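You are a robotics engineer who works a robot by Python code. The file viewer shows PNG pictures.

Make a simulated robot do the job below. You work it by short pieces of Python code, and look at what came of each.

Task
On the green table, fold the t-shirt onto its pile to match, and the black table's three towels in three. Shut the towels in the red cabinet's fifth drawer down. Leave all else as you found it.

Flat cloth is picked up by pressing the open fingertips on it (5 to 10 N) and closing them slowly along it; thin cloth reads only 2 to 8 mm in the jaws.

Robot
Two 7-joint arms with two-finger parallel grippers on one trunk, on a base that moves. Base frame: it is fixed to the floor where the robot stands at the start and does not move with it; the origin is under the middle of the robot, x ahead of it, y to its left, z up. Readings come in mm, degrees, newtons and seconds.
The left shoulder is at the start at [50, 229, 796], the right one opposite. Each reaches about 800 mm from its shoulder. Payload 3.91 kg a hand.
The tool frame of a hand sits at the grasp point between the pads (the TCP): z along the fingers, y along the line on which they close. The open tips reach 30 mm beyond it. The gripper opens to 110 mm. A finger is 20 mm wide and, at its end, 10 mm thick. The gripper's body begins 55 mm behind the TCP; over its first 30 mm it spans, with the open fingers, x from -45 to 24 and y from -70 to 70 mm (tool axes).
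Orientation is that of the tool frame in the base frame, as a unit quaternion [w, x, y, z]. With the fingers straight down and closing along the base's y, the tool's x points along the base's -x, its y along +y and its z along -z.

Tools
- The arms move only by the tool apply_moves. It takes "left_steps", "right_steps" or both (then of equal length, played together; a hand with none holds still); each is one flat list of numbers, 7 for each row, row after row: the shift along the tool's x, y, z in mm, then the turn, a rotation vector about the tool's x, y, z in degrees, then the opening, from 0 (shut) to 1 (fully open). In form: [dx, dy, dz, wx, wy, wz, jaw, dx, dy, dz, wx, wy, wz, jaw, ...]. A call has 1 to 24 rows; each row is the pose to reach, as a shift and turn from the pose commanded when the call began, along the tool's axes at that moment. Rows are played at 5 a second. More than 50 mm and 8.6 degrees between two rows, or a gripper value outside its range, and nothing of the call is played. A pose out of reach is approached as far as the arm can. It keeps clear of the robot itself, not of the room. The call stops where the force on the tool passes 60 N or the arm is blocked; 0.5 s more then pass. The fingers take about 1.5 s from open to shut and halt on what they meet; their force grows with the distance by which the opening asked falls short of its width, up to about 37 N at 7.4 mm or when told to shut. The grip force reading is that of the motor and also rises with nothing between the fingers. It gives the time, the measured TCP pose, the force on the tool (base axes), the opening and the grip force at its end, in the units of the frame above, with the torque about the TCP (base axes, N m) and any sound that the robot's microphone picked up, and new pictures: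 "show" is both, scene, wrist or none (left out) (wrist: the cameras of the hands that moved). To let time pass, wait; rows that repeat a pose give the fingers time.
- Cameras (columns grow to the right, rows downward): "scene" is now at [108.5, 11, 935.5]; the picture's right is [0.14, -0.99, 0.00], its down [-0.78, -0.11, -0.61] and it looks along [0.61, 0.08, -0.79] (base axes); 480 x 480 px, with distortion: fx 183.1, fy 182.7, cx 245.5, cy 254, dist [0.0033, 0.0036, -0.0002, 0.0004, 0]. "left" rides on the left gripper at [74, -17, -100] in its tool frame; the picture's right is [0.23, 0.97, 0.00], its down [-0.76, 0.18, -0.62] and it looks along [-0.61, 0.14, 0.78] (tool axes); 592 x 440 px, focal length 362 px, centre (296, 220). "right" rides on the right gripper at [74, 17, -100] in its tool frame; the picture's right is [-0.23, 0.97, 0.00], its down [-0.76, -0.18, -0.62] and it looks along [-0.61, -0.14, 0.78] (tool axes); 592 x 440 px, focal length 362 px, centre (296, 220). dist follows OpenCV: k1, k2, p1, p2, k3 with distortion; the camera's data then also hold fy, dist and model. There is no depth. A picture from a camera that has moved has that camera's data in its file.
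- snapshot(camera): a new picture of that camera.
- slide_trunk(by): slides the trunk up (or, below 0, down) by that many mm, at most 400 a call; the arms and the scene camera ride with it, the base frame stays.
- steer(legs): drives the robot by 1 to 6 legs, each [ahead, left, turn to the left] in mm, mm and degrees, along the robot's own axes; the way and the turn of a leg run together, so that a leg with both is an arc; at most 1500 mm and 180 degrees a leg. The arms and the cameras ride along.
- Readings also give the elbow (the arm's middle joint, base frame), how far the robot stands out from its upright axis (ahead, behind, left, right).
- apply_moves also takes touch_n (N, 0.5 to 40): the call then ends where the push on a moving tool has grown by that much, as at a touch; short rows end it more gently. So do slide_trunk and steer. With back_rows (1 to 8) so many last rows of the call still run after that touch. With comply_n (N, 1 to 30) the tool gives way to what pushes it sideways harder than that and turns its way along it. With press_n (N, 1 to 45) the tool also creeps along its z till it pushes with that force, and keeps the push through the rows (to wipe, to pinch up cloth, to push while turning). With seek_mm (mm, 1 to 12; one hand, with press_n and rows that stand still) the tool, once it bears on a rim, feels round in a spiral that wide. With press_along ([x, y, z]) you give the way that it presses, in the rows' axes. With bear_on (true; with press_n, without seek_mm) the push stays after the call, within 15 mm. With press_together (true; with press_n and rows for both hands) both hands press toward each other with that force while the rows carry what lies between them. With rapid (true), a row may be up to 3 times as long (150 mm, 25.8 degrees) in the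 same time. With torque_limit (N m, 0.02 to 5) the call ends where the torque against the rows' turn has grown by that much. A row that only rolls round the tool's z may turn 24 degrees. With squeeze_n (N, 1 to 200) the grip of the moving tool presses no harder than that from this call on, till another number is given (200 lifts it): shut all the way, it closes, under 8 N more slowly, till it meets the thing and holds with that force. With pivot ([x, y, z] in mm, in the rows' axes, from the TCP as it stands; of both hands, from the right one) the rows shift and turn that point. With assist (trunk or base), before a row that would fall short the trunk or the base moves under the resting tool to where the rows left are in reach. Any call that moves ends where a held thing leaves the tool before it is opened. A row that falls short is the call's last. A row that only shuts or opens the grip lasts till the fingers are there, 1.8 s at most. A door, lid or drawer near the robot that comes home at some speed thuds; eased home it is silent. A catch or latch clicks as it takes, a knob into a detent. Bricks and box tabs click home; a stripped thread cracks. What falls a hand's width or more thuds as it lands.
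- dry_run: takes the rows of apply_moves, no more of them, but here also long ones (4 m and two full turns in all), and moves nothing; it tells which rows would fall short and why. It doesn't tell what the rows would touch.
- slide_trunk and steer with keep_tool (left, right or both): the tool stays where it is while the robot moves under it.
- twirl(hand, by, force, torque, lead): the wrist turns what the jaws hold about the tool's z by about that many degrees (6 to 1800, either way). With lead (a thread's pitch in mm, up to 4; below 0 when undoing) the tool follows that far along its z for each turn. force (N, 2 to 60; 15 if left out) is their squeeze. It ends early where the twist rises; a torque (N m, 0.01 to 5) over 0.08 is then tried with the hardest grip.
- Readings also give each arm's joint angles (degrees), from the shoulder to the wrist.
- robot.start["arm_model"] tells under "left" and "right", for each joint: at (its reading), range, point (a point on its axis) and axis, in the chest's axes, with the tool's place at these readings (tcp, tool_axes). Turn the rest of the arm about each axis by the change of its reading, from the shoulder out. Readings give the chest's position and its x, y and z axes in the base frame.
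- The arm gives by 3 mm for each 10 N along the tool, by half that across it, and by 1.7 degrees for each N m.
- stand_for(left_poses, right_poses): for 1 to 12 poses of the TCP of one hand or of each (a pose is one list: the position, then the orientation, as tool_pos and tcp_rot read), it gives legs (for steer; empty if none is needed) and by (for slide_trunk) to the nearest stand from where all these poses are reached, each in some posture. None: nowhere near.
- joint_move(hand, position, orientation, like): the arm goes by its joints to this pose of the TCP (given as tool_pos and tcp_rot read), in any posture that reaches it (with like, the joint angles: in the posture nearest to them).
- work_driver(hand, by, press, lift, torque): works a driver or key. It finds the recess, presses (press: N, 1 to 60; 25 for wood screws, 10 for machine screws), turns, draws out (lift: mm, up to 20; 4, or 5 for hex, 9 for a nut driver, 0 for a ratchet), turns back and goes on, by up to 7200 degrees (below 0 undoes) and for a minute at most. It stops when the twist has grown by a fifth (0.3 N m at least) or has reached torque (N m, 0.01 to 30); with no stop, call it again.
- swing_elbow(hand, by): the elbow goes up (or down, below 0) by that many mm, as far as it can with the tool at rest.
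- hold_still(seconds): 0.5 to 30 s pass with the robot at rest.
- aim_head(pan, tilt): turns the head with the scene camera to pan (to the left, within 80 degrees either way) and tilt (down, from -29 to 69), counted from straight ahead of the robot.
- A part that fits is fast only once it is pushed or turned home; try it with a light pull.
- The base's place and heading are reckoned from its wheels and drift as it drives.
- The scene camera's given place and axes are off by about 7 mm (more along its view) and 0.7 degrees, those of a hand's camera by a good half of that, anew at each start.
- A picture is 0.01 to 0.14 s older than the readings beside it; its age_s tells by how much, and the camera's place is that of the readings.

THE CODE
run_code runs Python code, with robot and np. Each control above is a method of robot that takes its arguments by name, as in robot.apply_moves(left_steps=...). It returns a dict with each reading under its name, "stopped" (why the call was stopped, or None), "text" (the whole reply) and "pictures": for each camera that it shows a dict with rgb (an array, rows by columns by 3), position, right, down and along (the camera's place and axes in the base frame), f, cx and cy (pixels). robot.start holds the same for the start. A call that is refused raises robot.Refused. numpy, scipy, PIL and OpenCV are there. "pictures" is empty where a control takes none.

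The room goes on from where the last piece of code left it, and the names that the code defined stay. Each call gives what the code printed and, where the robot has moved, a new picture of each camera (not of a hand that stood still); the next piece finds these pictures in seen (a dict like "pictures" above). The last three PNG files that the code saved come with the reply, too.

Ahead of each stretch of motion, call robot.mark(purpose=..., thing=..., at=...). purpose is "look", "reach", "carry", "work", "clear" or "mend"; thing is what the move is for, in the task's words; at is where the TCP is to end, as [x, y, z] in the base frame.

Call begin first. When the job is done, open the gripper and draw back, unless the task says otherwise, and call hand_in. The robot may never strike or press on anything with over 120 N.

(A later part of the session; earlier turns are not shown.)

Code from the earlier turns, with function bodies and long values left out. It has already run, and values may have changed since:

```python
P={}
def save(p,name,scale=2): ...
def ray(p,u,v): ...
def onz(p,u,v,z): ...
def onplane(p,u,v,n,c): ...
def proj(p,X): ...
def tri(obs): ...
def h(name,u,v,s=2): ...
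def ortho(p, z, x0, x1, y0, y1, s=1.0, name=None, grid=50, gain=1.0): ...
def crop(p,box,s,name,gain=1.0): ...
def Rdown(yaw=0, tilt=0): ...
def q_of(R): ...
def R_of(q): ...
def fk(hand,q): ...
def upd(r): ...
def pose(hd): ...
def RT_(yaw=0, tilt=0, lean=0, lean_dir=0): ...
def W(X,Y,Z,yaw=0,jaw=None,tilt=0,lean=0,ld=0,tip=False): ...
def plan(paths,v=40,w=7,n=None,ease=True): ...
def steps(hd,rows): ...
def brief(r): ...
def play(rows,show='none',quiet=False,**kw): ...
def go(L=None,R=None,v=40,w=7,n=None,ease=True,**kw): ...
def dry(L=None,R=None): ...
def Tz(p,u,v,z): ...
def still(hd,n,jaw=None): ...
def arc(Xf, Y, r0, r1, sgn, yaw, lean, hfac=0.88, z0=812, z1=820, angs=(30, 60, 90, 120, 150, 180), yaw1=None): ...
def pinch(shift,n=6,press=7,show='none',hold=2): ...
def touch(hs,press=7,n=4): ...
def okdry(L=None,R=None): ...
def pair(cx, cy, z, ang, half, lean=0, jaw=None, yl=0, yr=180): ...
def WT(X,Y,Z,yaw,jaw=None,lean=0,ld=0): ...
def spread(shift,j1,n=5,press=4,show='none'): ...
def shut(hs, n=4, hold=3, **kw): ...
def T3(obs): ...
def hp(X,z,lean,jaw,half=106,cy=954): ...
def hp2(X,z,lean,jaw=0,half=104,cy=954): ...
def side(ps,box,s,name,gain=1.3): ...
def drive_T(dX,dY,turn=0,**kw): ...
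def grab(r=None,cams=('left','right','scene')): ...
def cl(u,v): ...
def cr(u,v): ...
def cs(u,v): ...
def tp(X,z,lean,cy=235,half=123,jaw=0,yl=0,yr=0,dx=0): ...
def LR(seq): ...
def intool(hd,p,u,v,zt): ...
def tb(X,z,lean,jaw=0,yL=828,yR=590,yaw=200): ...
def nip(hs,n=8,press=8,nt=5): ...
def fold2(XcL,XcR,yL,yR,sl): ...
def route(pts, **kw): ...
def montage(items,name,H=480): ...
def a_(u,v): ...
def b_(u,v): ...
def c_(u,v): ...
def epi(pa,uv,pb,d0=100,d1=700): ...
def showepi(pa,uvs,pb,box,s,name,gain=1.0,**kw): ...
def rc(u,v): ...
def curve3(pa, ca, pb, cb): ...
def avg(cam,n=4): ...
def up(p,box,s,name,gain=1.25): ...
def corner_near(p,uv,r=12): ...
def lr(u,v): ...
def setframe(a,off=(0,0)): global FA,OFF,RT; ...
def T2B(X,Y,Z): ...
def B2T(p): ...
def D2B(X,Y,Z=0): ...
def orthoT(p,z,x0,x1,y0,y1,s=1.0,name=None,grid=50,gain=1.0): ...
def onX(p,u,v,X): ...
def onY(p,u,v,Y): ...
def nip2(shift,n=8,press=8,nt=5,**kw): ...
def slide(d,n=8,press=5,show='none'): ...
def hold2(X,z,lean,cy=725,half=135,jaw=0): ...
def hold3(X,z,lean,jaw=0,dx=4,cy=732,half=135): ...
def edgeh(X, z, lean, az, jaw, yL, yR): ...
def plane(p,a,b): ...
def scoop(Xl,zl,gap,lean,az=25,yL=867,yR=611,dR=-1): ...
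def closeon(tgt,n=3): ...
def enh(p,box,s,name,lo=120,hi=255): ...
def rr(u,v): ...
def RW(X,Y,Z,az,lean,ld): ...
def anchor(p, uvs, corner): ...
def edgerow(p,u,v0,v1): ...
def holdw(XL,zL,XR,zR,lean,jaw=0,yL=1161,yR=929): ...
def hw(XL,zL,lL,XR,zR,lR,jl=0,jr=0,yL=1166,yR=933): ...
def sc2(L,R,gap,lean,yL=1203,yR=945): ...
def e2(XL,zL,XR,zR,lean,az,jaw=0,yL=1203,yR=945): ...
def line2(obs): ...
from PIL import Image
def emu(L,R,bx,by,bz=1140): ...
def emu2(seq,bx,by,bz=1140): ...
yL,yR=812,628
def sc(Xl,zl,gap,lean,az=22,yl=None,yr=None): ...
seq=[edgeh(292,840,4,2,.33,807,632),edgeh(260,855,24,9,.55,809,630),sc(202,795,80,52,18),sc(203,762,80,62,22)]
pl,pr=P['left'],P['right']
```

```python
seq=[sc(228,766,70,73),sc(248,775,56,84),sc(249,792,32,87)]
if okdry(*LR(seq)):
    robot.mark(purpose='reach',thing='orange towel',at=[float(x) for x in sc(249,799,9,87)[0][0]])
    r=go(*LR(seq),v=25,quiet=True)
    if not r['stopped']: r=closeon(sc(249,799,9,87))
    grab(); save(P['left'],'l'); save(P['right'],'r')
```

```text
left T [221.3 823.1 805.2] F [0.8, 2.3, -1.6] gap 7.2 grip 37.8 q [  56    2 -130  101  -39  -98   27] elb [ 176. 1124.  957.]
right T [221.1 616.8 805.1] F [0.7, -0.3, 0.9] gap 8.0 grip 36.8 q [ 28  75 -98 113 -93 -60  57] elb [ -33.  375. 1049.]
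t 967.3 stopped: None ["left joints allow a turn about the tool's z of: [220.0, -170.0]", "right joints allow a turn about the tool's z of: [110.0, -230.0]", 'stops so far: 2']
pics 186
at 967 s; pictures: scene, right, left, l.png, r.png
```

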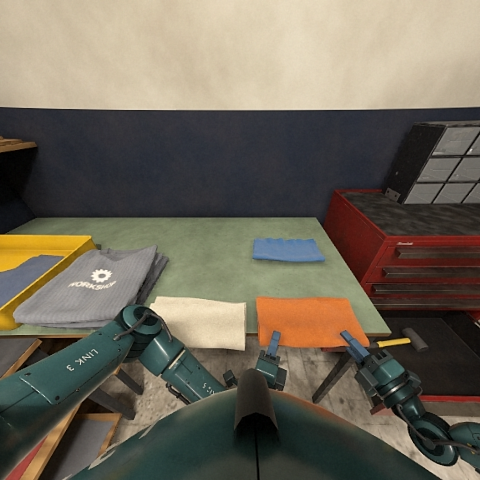

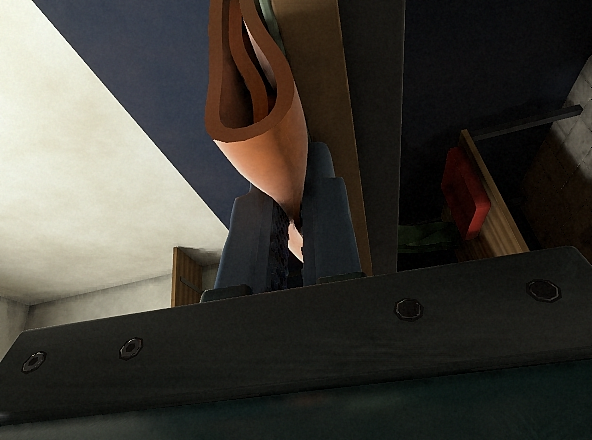

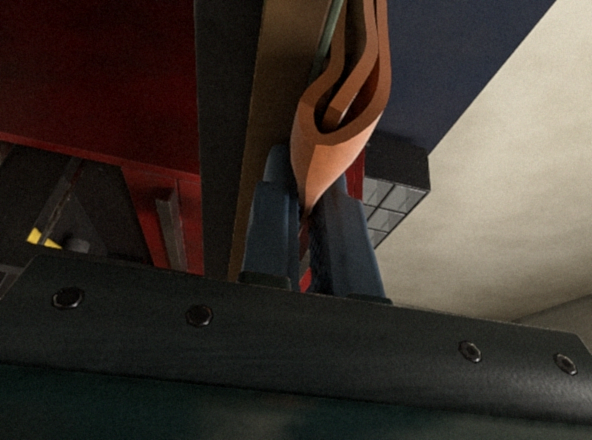

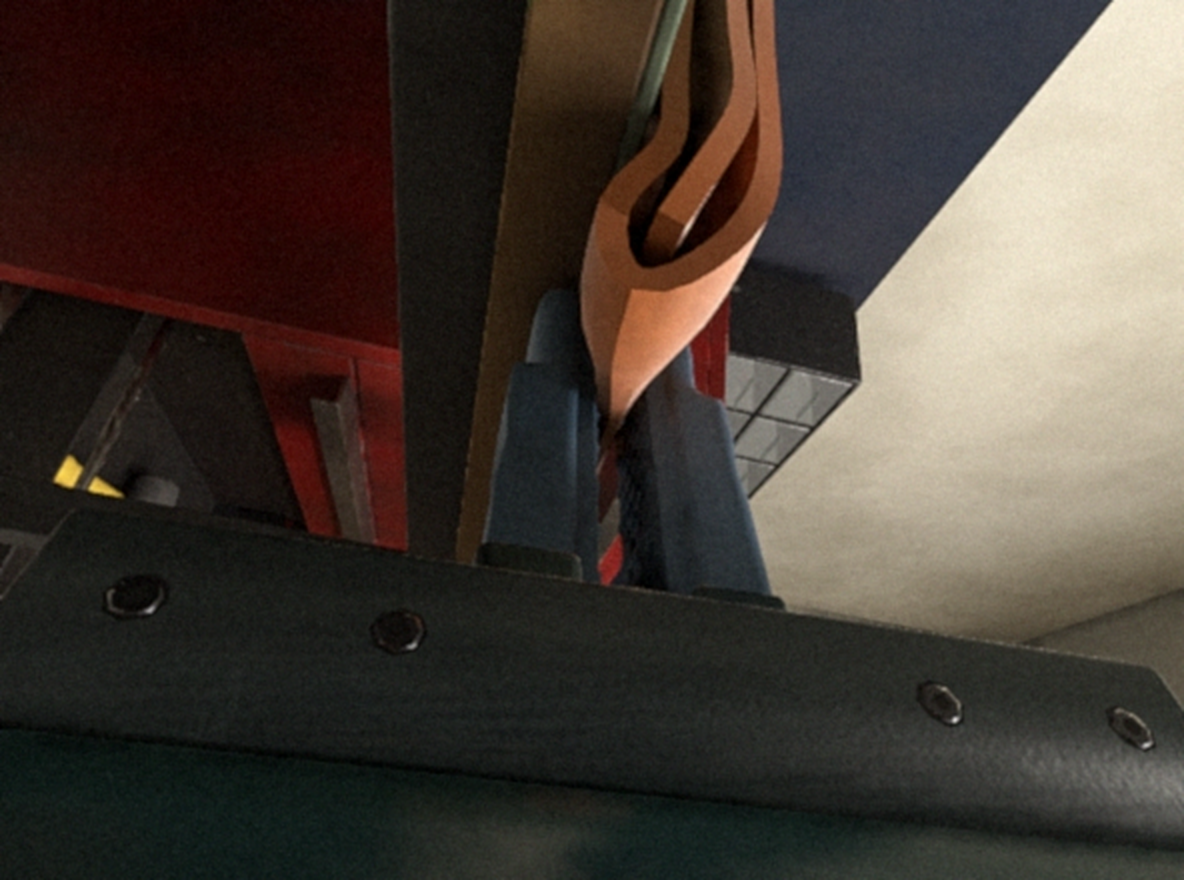

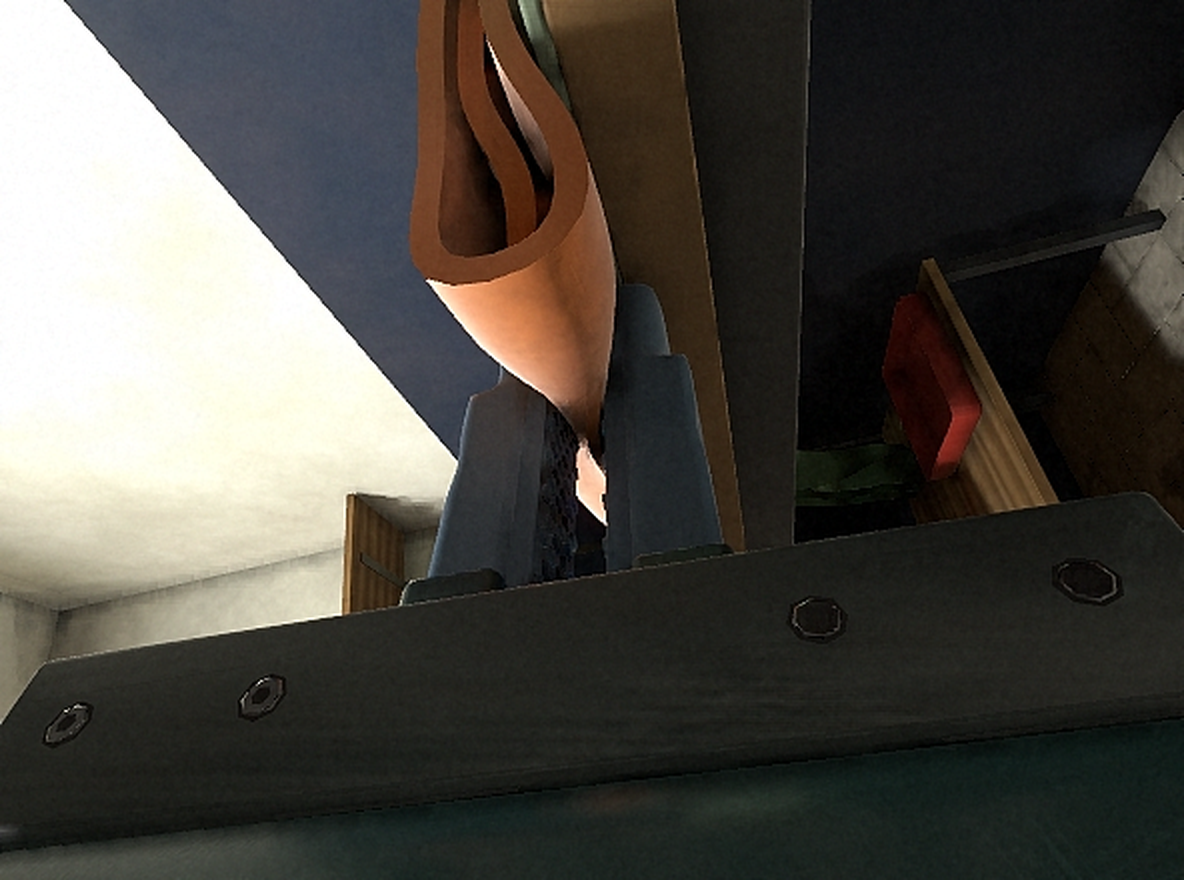

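```python
def ep(X,z,lean,dy=0,jaw=0,az=22): return edgeh(X,z,lean,az,jaw,yL+dy,yR+dy)
seq=[ep(252,835,82),ep(285,895,66),ep(345,965,48,20),ep(385,990,42,170),ep(398,982,42,332)]
lay=[ep(392,950,45,332),ep(330,890,62,332),ep(270,842,80,332),ep(249,826,87,332)]
ok=okdry(*LR(seq+lay)); print(ok)
if ok:
    robot.mark(purpose='carry',thing='orange towel',at=[float(x) for x in lay[-1][0][0]])
    r=go(*LR(seq),v=30,w=5); grab(); save(P['scene'],'s'); save(P['left'],'l'); save(P['right'],'r')
```

```text
True
left T [ 379.5 1155.1 1003.1] F [0.2, 0.7, -1.9] gap 6.8 grip 36.7 q [ 78  73 -77 117  75 -48 -51] elb [  32. 1418. 1121.]
right T [ 379.3  949.  1001.9] F [0.5, -0.2, 0.4] gap 7.2 grip 36.7 q [ 70  17 -69 106  38 -79 -18] elb [ 209.  597. 1041.]
t 972.2 stopped: None ["left joints allow a turn about the tool's z of: [120.0, -220.0]", "right joints allow a turn about the tool's z of: [190.0, -230.0]", 'stops so far: 2']
pics 187
at 973 s; pictures: scene, right, left, s.png, l.png, r.png
```

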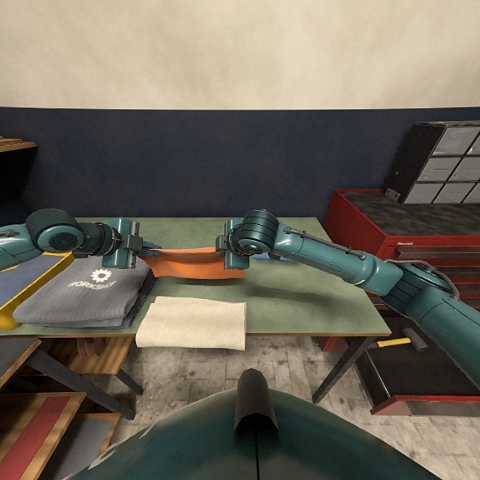

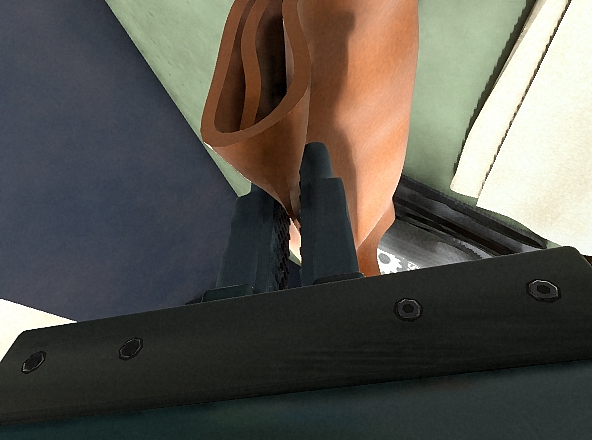

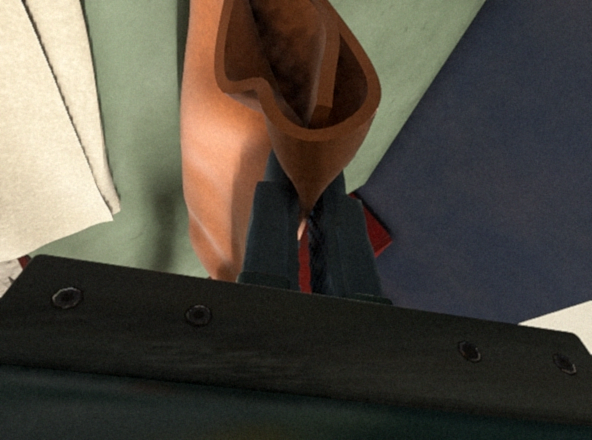

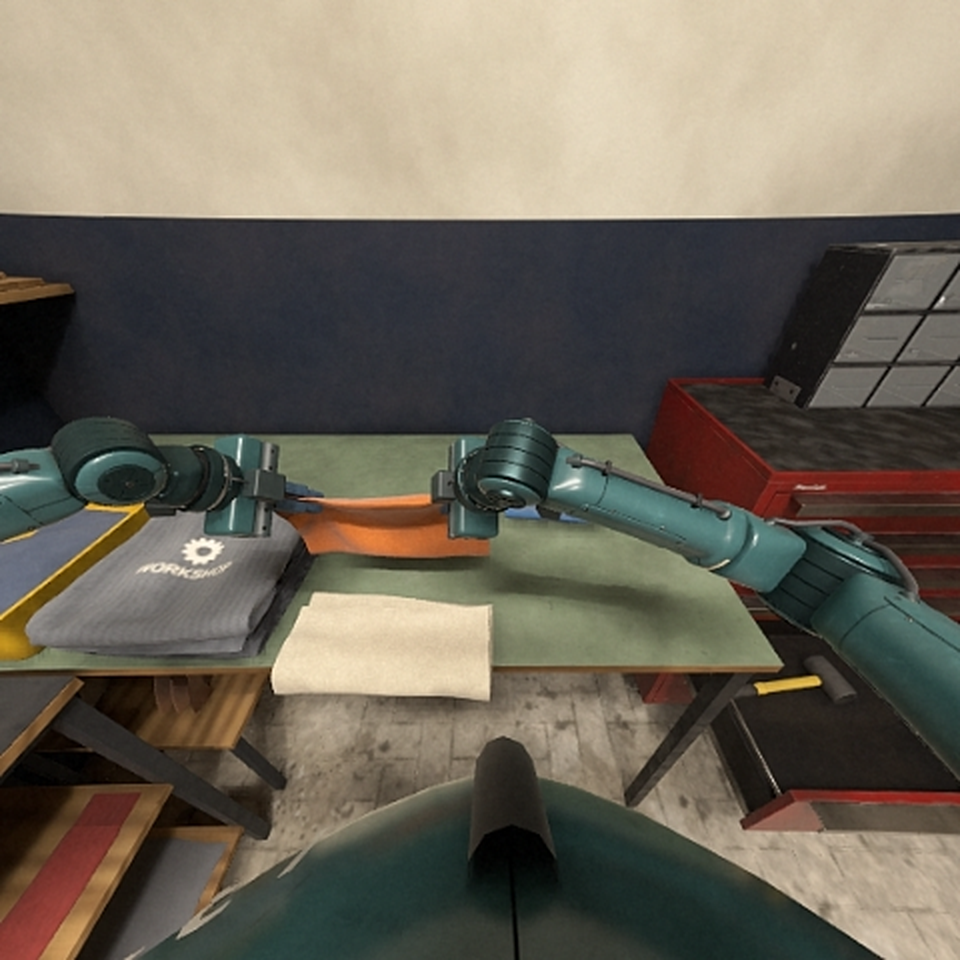

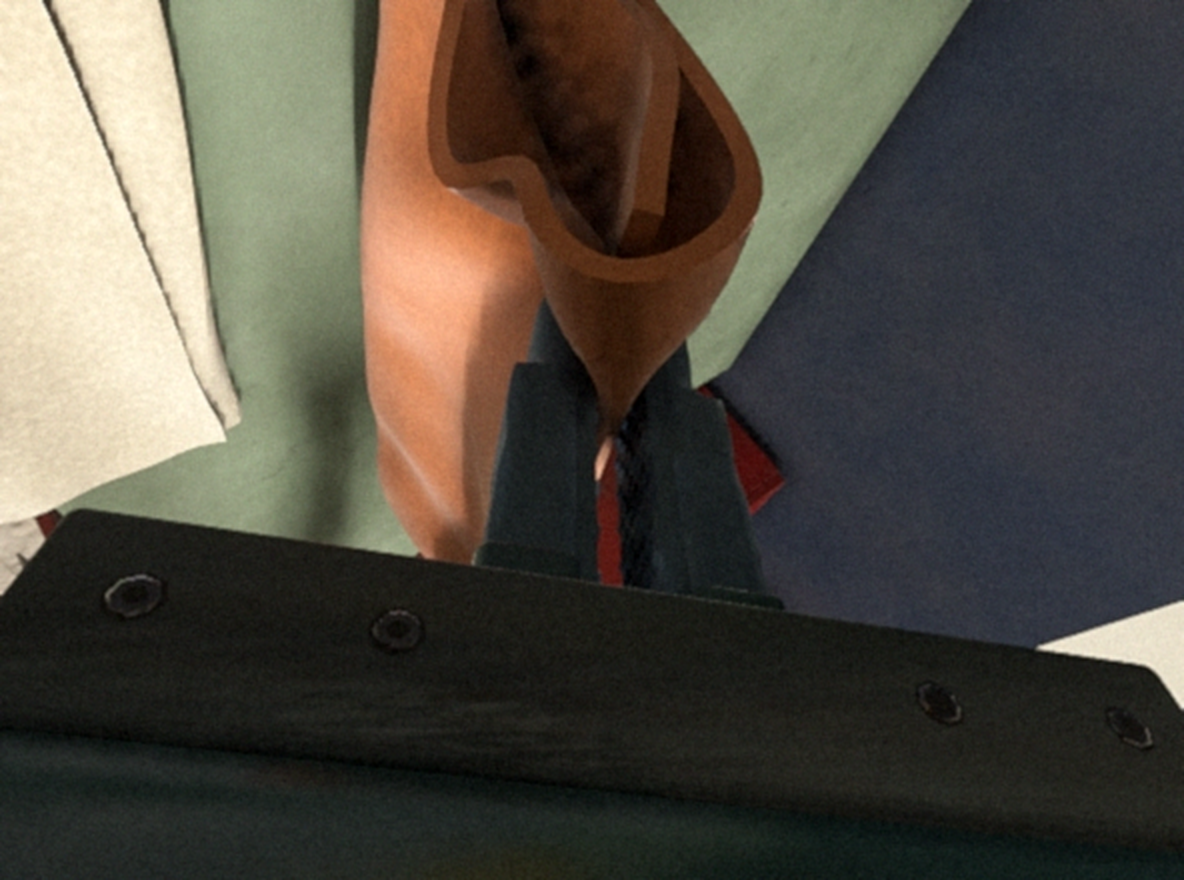

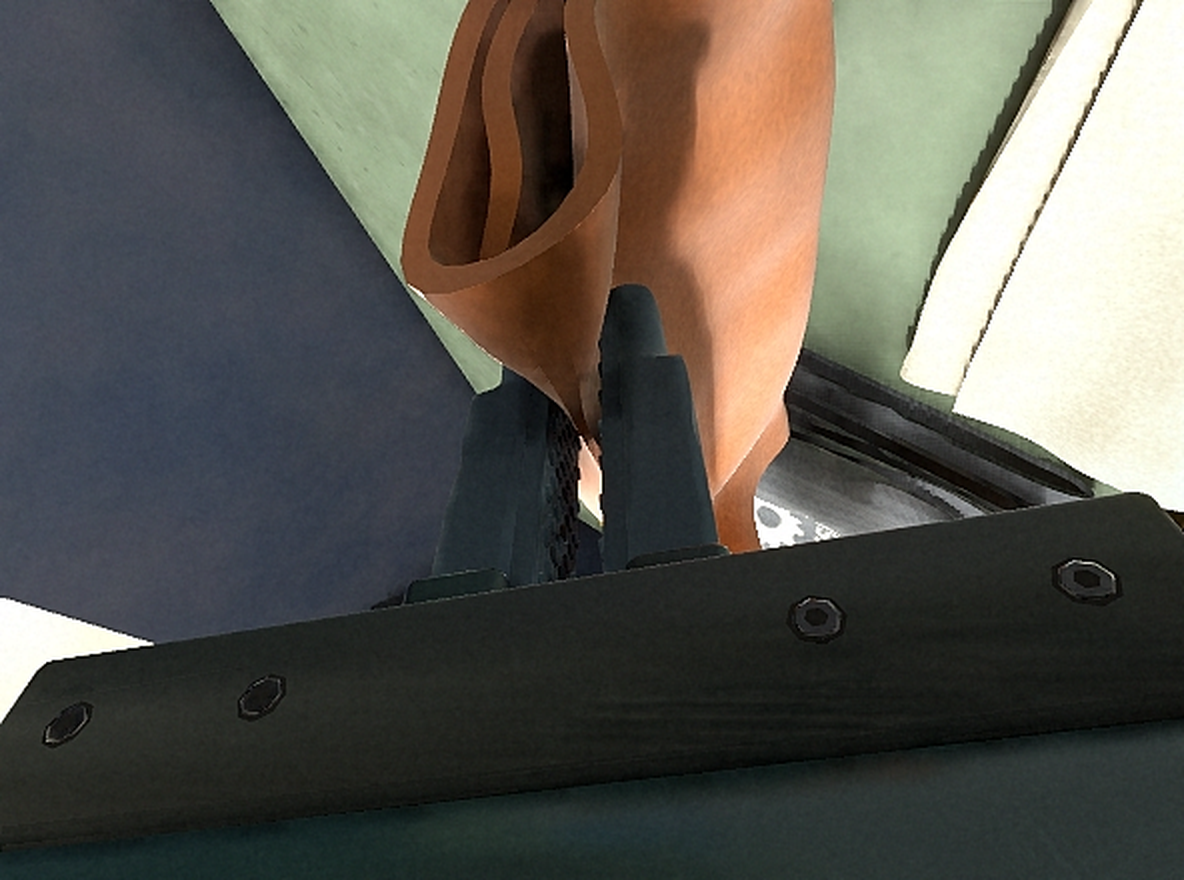

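```python
pl,pr,ps=P['left'],P['right'],avg('scene')
print('bottom',line2([(pl,363/2,250/2),(ps,400/2,557/2+3)]),line2([(pr,828/2,150/2),(ps,400/2,557/2+3)]))
print('ends',onX(ps,311/2,553/2+3,420),onX(ps,490/2,555/2+3,420))
print('white far',Tz(pl,185/2,60/2,810),Tz(pl,238/2,420/2,810),Tz(pr,1065/2,20/2,810),Tz(pr,903/2,378/2,810))
print('white near ends',Tz(ps,274/2,692/2,812),Tz(ps,490/2,700/2,812),'far ends',Tz(ps,313/2,594/2,825),Tz(ps,493/2,605/2,825))
crop(ps,(120,230,290,360),7,'a')
```

```text
bottom [402. 869.] [402. 869.]
ends [ 420. 1194.  860.] [420. 899. 854.]
white far [ 375.4 1095.2  810. ] [348.5 890.7 810. ] [361.4 992.3 810. ] [ 377.1 1191.9  810. ]
white near ends [ 225.6 1182.2  812. ] [214.5 899.  812. ] far ends [ 375.5 1184.6  825. ] [353.3 894.2 825. ]
at 973 s; pictures: a.png
```

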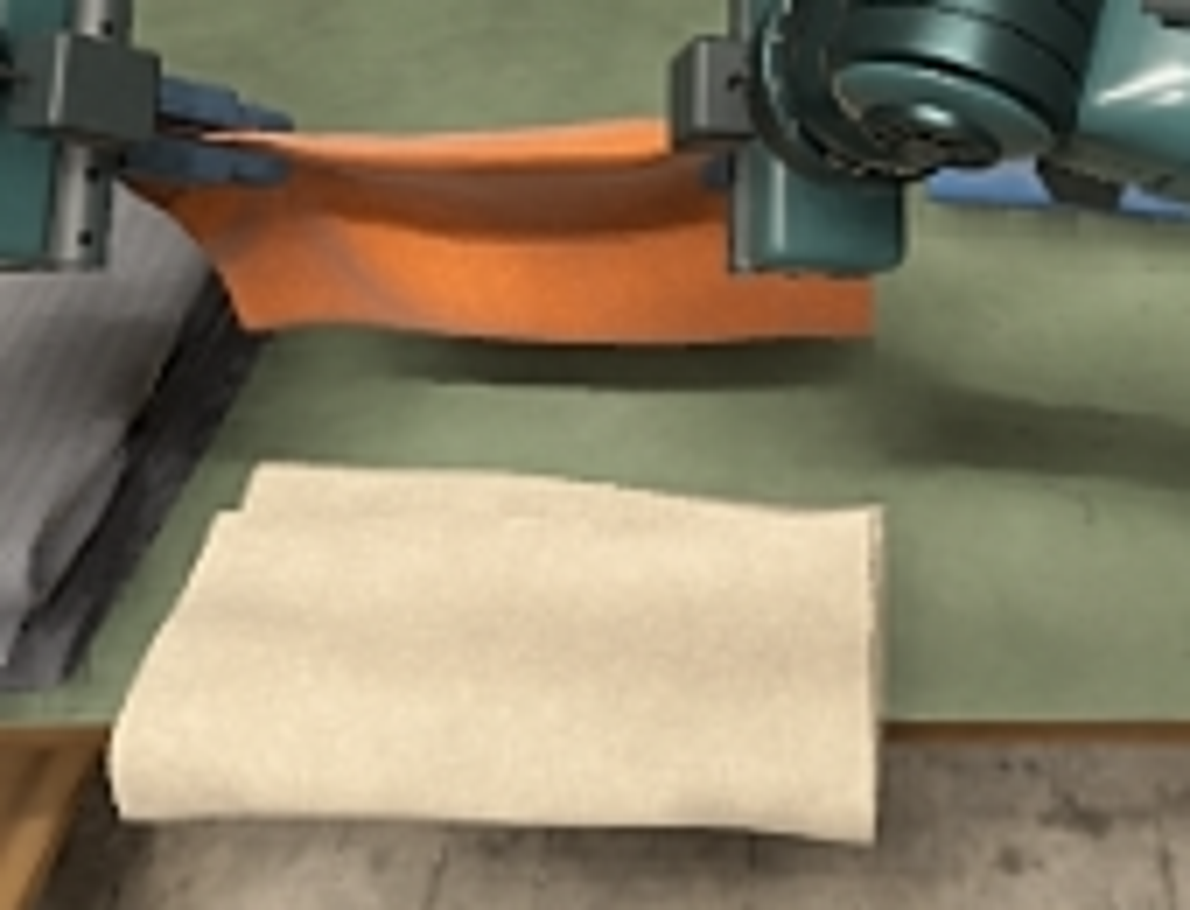

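```python
dy=327
lay=[ep(372,966,40,dy),ep(354,944,40,dy),ep(321,920,48,dy),ep(288,892,60,dy),ep(262,860,74,dy),ep(249,834,84,dy)]
ok=okdry(*LR(lay)); print(ok)
if ok:
    r=go(*LR(lay),v=18,w=4); grab(); crop(avg('scene'),(110,270,290,370),7,'s'); save(P['left'],'l'); save(P['right'],'r')
```

```text
True
left T [ 221.1 1149.   836.6] F [0.5, 2.6, -3.4] gap 6.8 grip 37.2 q [  35   77 -103  124  -84  -57   48] elb [ -28. 1424. 1063.]
right T [220.6 943.6 837.4] F [0.5, -0.1, 0.4] gap 7.2 grip 37.3 q [  43   19 -110  113  -51  -84   10] elb [121. 587. 915.]
t 976.8 stopped: None ["left joints allow a turn about the tool's z of: [220.0, -120.0]", "right joints allow a turn about the tool's z of: [180.0, -220.0]", 'stops so far: 2']
pics 188
at 977 s; pictures: scene, right, left, s.png, l.png, r.png
```

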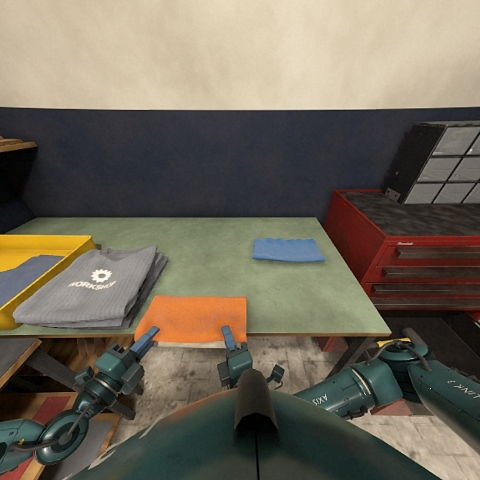

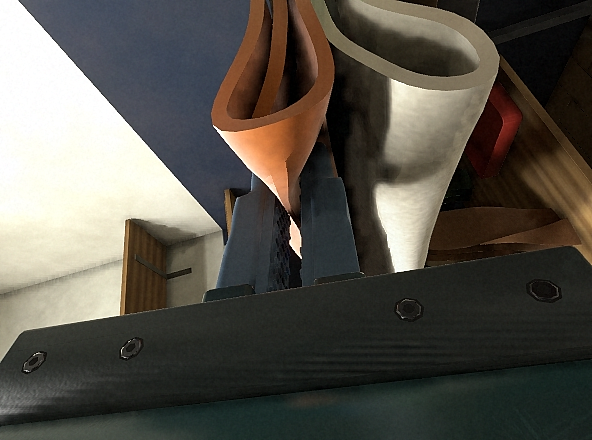

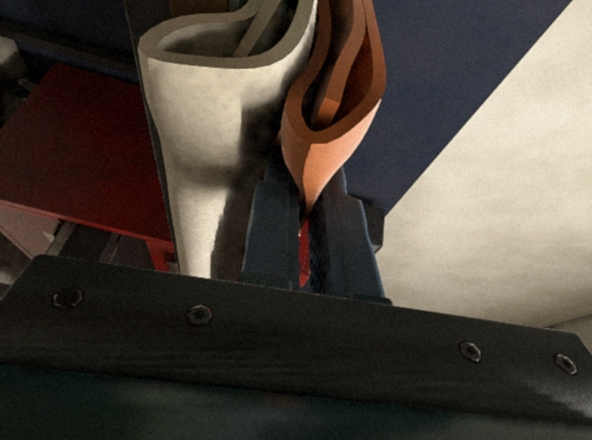

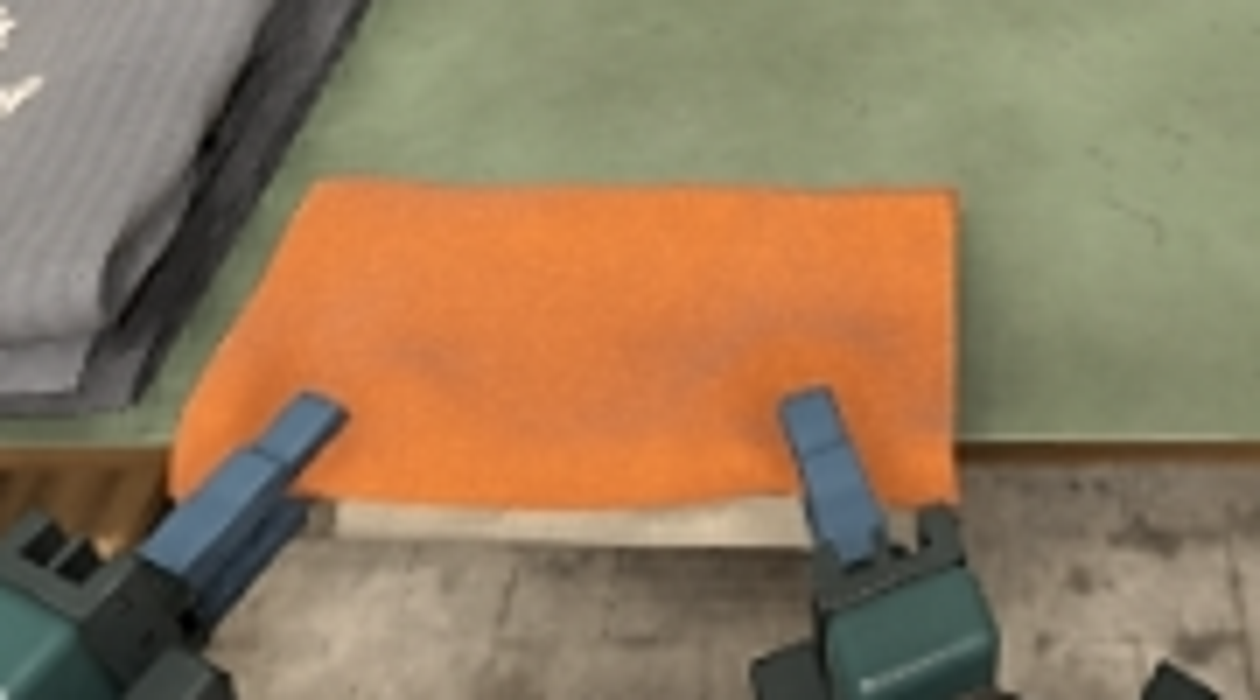

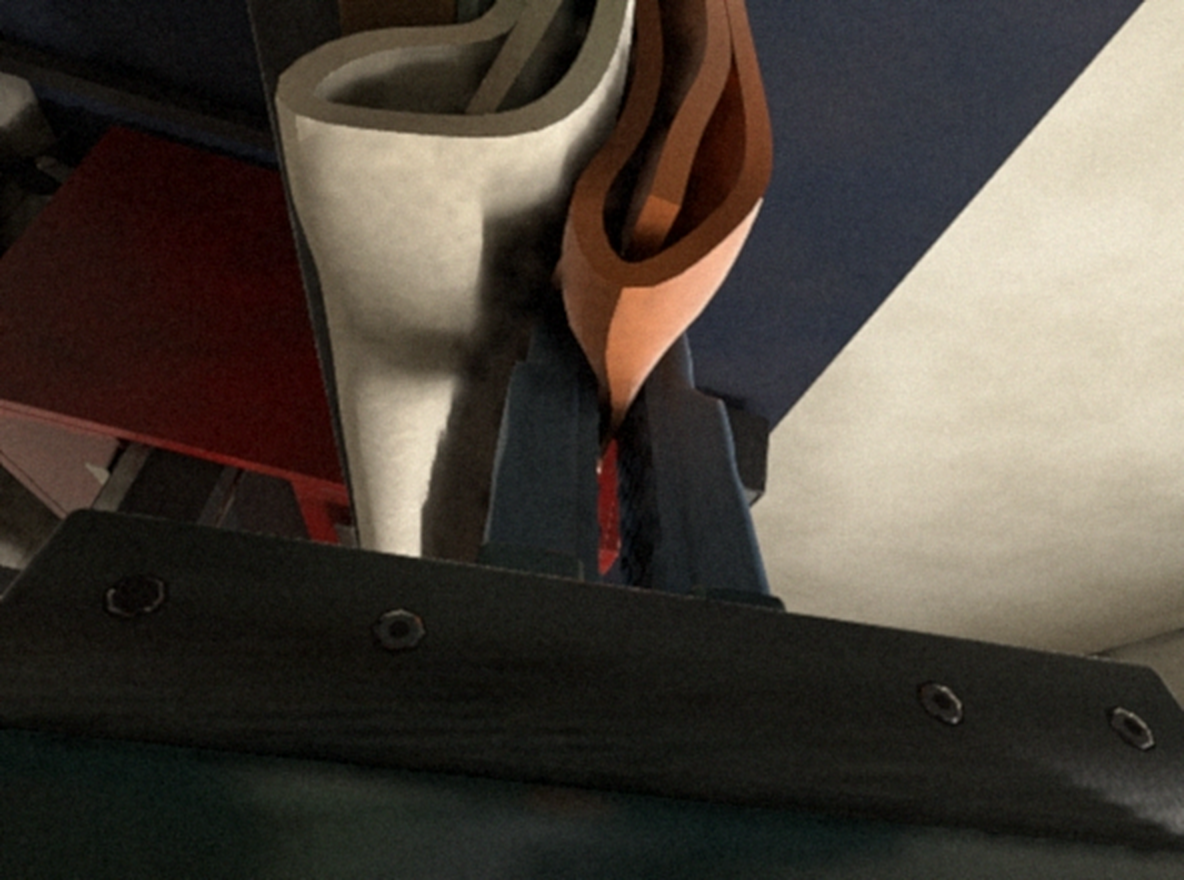

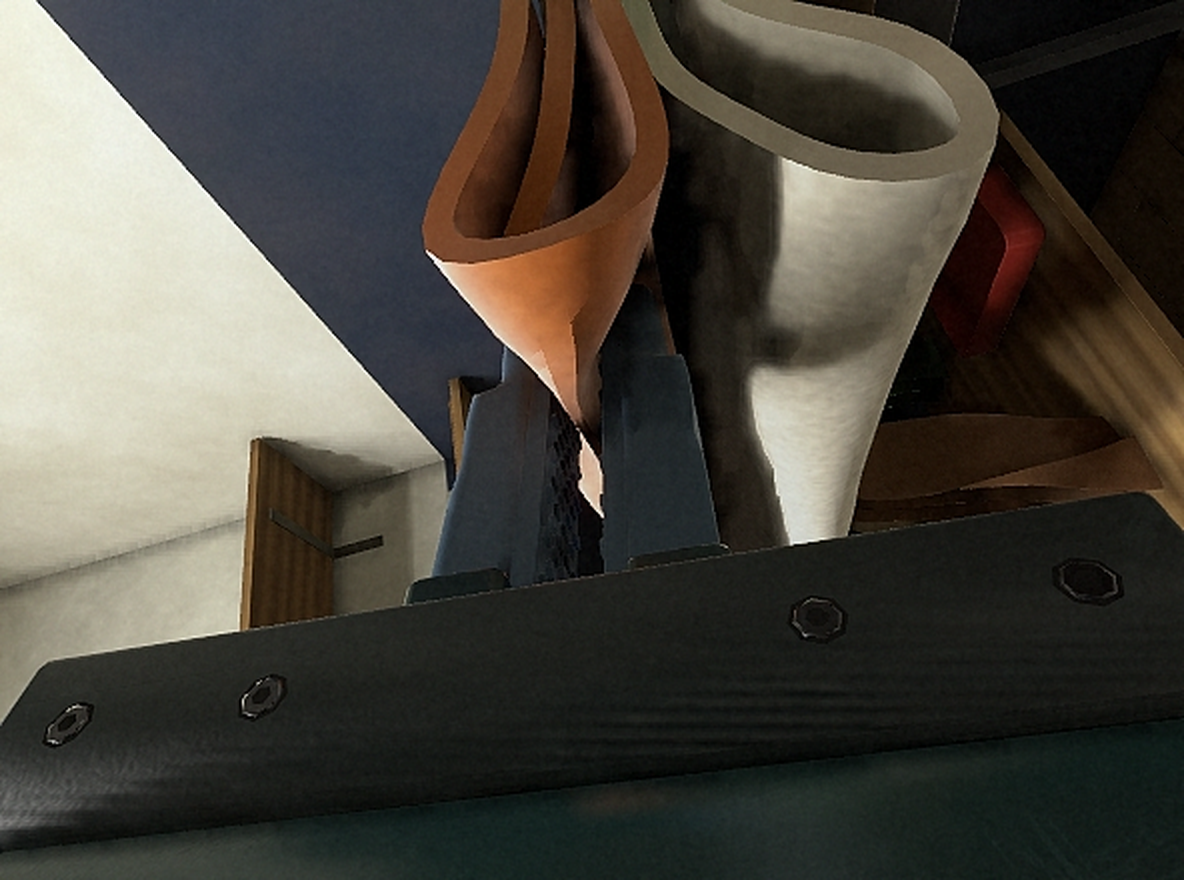

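```python
pl,pr=P['left'],P['right']
print('white right profile',[onY(pr,u/2,v/2,895) for u,v in[(640,20),(700,110),(900,180),(998,110),(900,20),(760,5)]])
print('white left profile',[onY(pl,u/2,v/2,1190) for u,v in[(278,90),(350,40),(490,20),(475,110),(540,130),(630,20)]])
crop(P['right178'],(250,180,400,260),8,'a')
ims=[]
for k in range(157,169):
    p=P.get('scene%d'%k)
    if p is None: continue
    ims.append(np.array(Image.fromarray(p['rgb'][220:380,140:370]).resize((460,320),Image.BICUBIC))); print(k,end=' ')
while len(ims)%4: ims.append(ims[0]*0)
Image.fromarray(np.vstack([np.hstack(ims[i:i+4]) for i in range(0,len(ims),4)])).save('m.png')
```

```text
white right profile [array([248., 895., 814.]), array([227., 895., 811.]), array([207., 895., 796.]), array([213., 895., 783.]), array([232., 895., 786.]), array([243., 895., 799.])]
white left profile [array([ 228., 1190.,  786.]), array([ 241., 1190.,  790.]), array([ 255., 1190.,  805.]), array([ 235., 1190.,  809.]), array([ 236., 1190.,  817.]), array([ 267., 1190.,  825.])]
157 159 160 161 162 163 164 165 166 167 168
at 977 s; pictures: a.png, m.png
```

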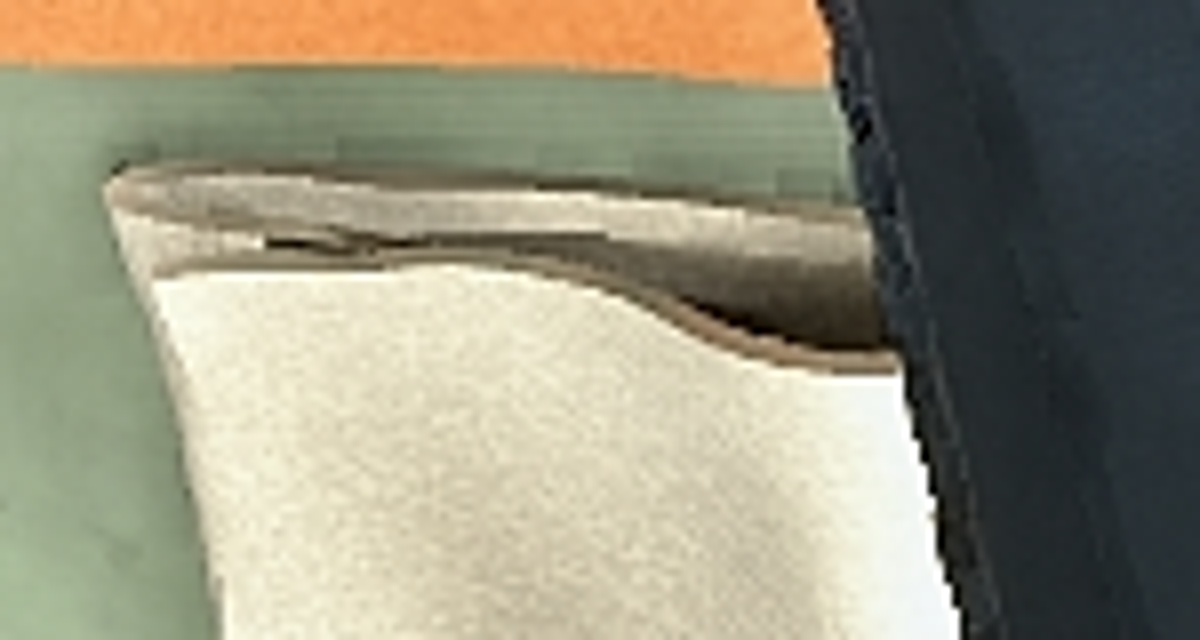

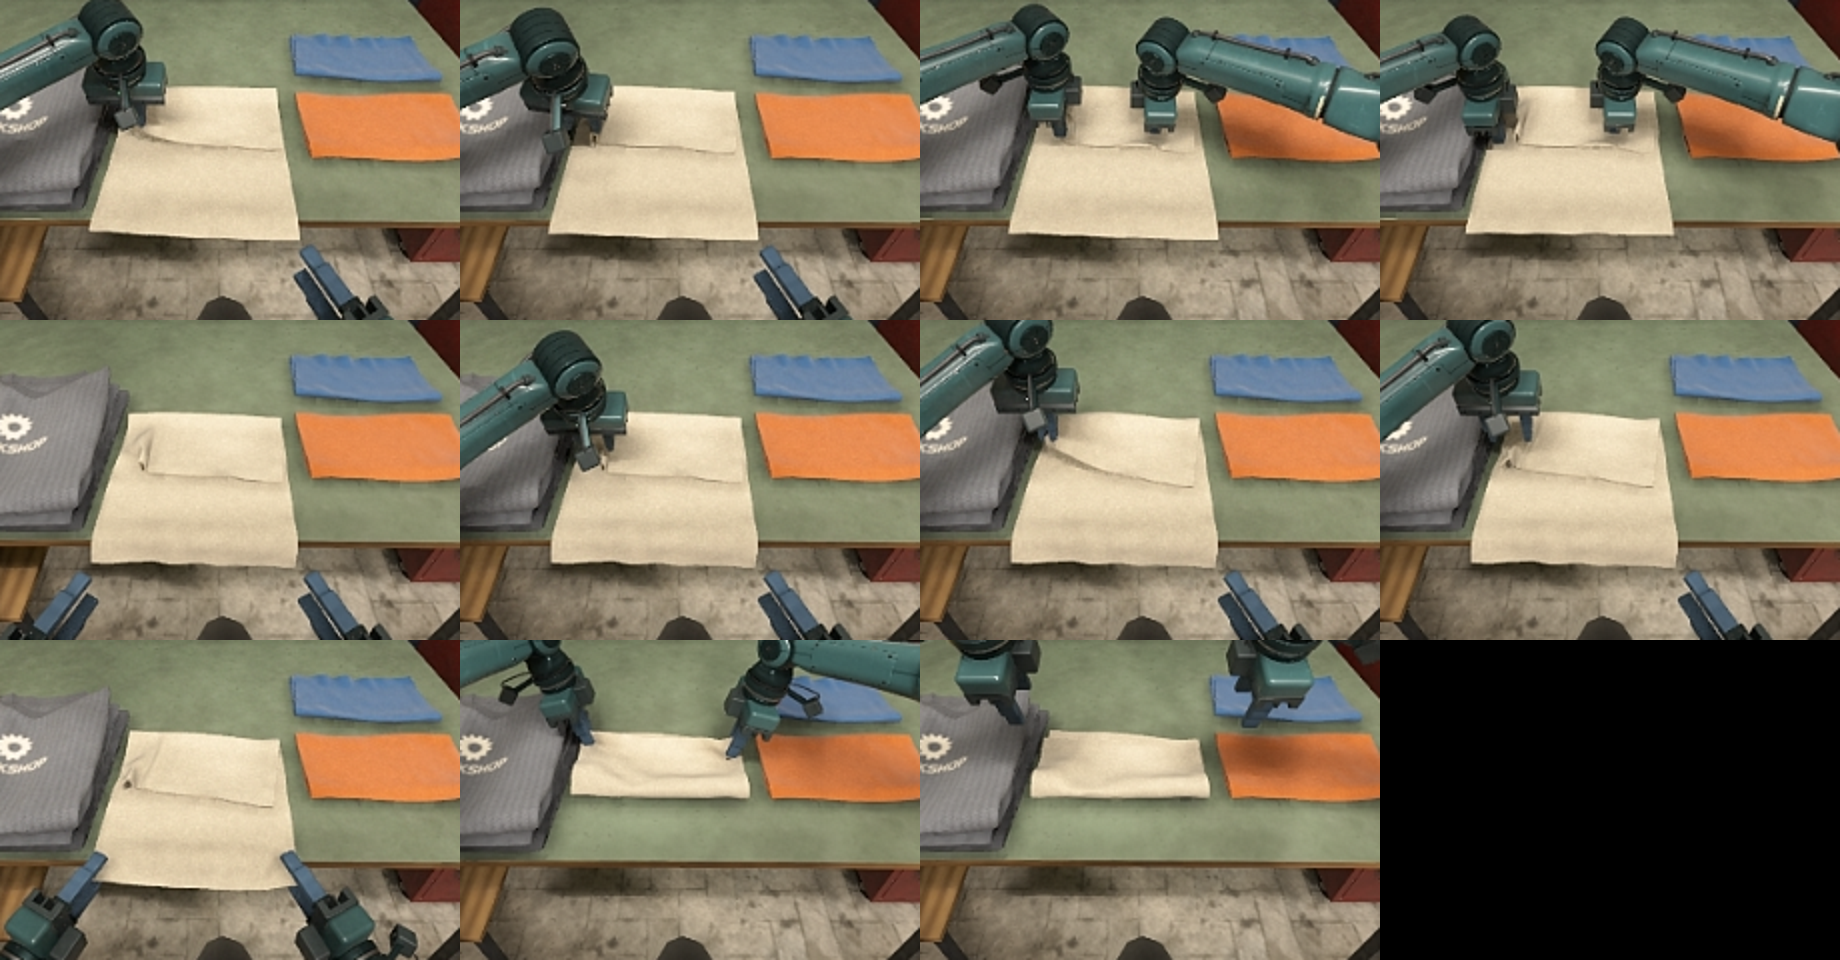

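```python
def scd(Xl,zl,gap,lean,dy,az=22): return scoop(Xl,zl,gap,lean,az=az,yL=yL+dy,yR=yR+dy,dR=0)
rel=[scd(248,828,36,82,dy),scd(224,824,48,70,dy),scd(202,824,48,58,dy),scd(205,875,40,42,dy-10,14),hold2(300,920,30,930,92,.2)]
print(okdry(*LR(rel)))
def lp(XL,XR,z,ln,cy=722,half=88,j=.12): return (WT(XL,cy+half,z,-90,j,lean=ln),WT(XR,cy-half,z,90,j,lean=ln))
for bx,by in((-40,820),(-60,800),(-20,840)):
    print(bx,by,emu2([lp(500,500,900,32),lp(640,622,840,32),lp(640,622,810,32),lp(450,440,810,32),lp(282,282,810,32)],bx,by))
```

```text
left hand would fall short: row 4, 5 (row 4: joint 4 at its end (1 is at the shoulder); short by 45.0 mm and 15.0 degrees; another posture of the arm reaches the last pose; with assist the robot looks for a place from which the rows are in reach)
False
right hand would fall short: row 5 (row 5: joint 4 at its end (1 is at the shoulder); short by 14.0 mm and 0.0 degrees; the last pose is in reach with the trunk moved by 50.0 mm; with assist the robot looks for a place from which the rows are in reach)
-40 820 False
-60 800 True
right hand would fall short: row 5 (row 5: joint 4 at its end (1 is at the shoulder); short by 38.0 mm and 0.0 degrees; the last pose is in reach with the trunk moved by 50.0 mm; with assist the robot looks for a place from which the rows are in reach)
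-20 840 False
at 977 s; pictures: scene
```

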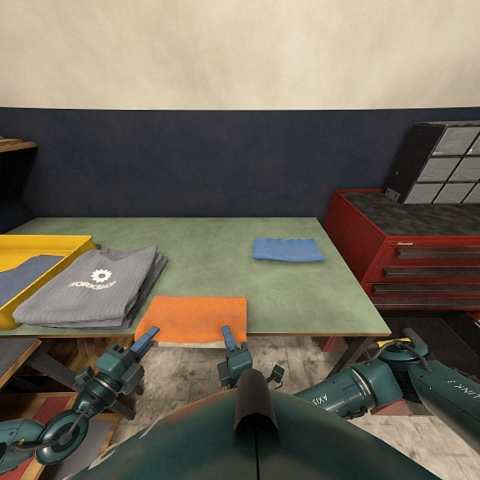

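```python
for az2,l2 in((30,55),(32,45),(36,50),(26,62)):
    rel=[scd(248,828,36,82,dy),scd(224,824,46,70,dy,24),scd(203,824,44,60,dy,az2),scd(210,858,34,l2,dy,az2),scd(270,885,24,42,dy-30,22),hold2(380,915,32,930,90,.12)]
    print(az2,l2,okdry(*LR(rel)))
```

```text
30 55 True
32 45 True
36 50 True
26 62 True
at 977 s; pictures: scene
```

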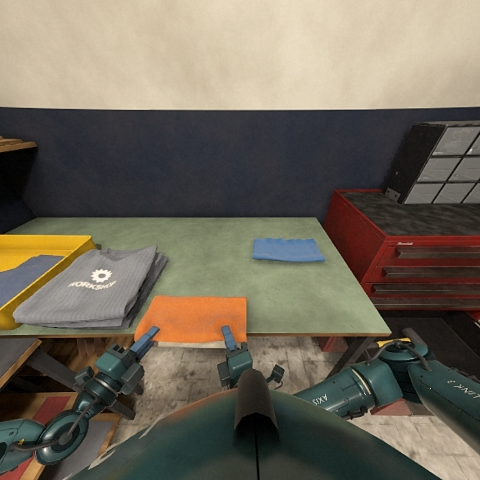

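```python
rel=[scd(248,827,36,82,dy),scd(224,822,46,70,dy,24),scd(200,822,44,59,dy,30),scd(207,860,34,54,dy,30),scd(270,890,24,42,dy-30,22),hold2(400,915,32,900,90,.12)]
if okdry(*LR(rel)):
    robot.mark(purpose='clear',thing='orange towel',at=[float(x) for x in rel[-1][0][0]])
    r=go(*LR(rel[:3]),v=18,w=5,quiet=True); grab(cams=('left','right')); q=(P['left'],P['right'])
    Image.fromarray(np.hstack([q[0]['rgb'],q[1]['rgb']])).save('a.png'); brief(r)
```

```text
pics 189
left T [ 189.1 1153.8  854.5] F [0.3, 1.3, -2.5] gap 43.3 grip 0.0 q [ 40  94 -98 136 -69 -25  52] elb [ -77. 1438. 1137.]
right T [189.5 939.8 853.9] F [0.4, -0.4, 0.6] gap 43.7 grip 0.0 q [  46   25 -103  130  -22  -77    6] elb [128. 555. 937.]
t 979.2 stopped: None ["left joints allow a turn about the tool's z of: [220.0, -120.0]", "right joints allow a turn about the tool's z of: [120.0, -240.0]", 'stops so far: 2']
at 979 s; pictures: scene, right, left, a.png
```

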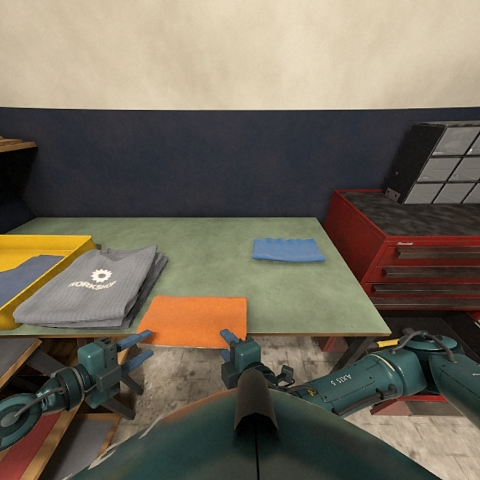

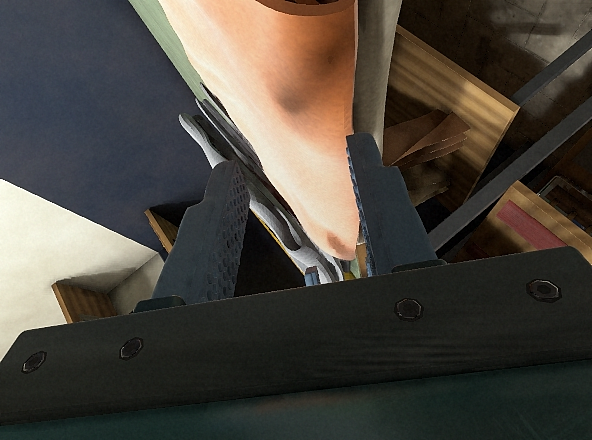

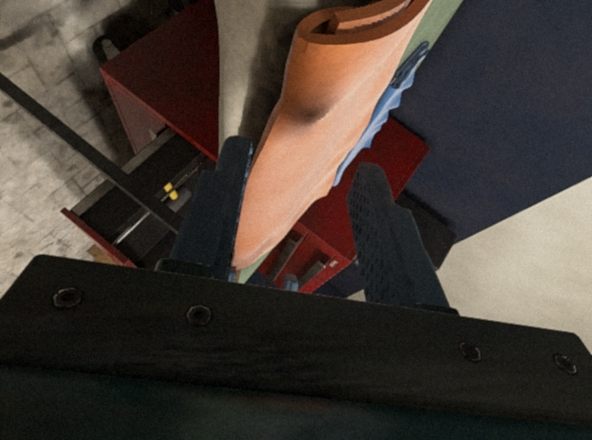

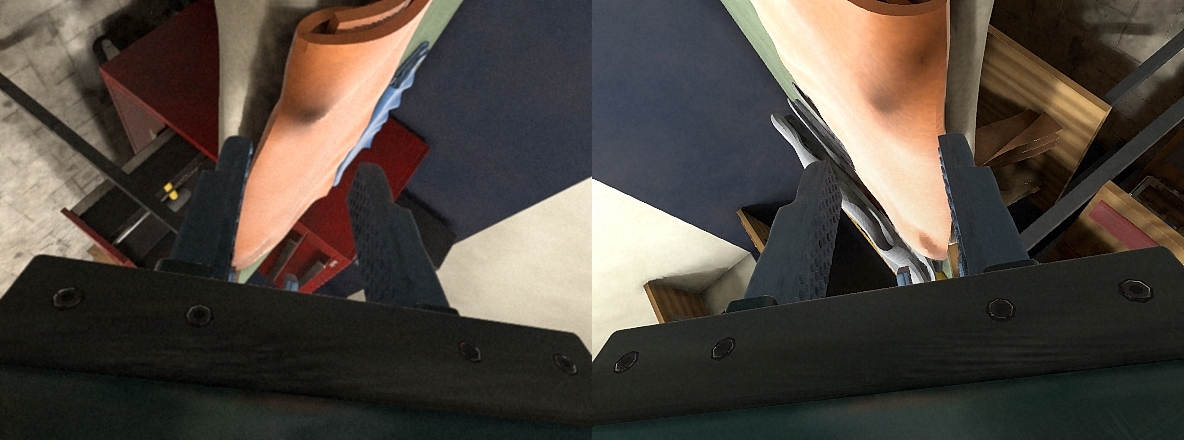

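```python
rel2=[scd(205,860,34,54,dy,30),scd(270,890,24,42,dy-30,22),hold2(420,915,32,860,89,.12)]
if okdry(*LR(rel2)):
    robot.mark(purpose='reach',thing='blue towel',at=[float(x) for x in lp(640,622,840,32)[0][0]])
    r=go(*LR(rel2),quiet=True)
    r=route([(-55,802,0)])
    grab(r); ps=avg('scene'); save(ps,'s')
    uv=[(u,edgerow(ps,u,335,375)) for u in (230,260,290,320,345)]; print([Tz(ps,u,v,810).round() for u,v in uv])
```

```text
left T [472.2 858.9 940.3] F [-0.3, 0.9, -1.0] gap 15.6 grip 0.2 q [ 60  18 -61 100  34 -98 -28] elb [ 255. 1117. 1000.]
right T [472.  679.7 941.5] F [-0.1, -0.3, 0.5] gap 12.5 grip 0.0 q [ 71  36 -73 107  47 -86 -24] elb [ 243.  410. 1059.]
t 984.4 stopped: None ['stops so far: 2']
base [ -56.4  805.8 1140. ] heading 0.18207064621683067 [560.0, 300.0, 380.0, 460.0]
pics 190
[array([263., 844., 810.]), array([263., 769., 810.]), array([264., 694., 810.]), array([262., 620., 810.]), array([263., 558., 810.])]
at 984 s; pictures: scene, right, left, s.png
```

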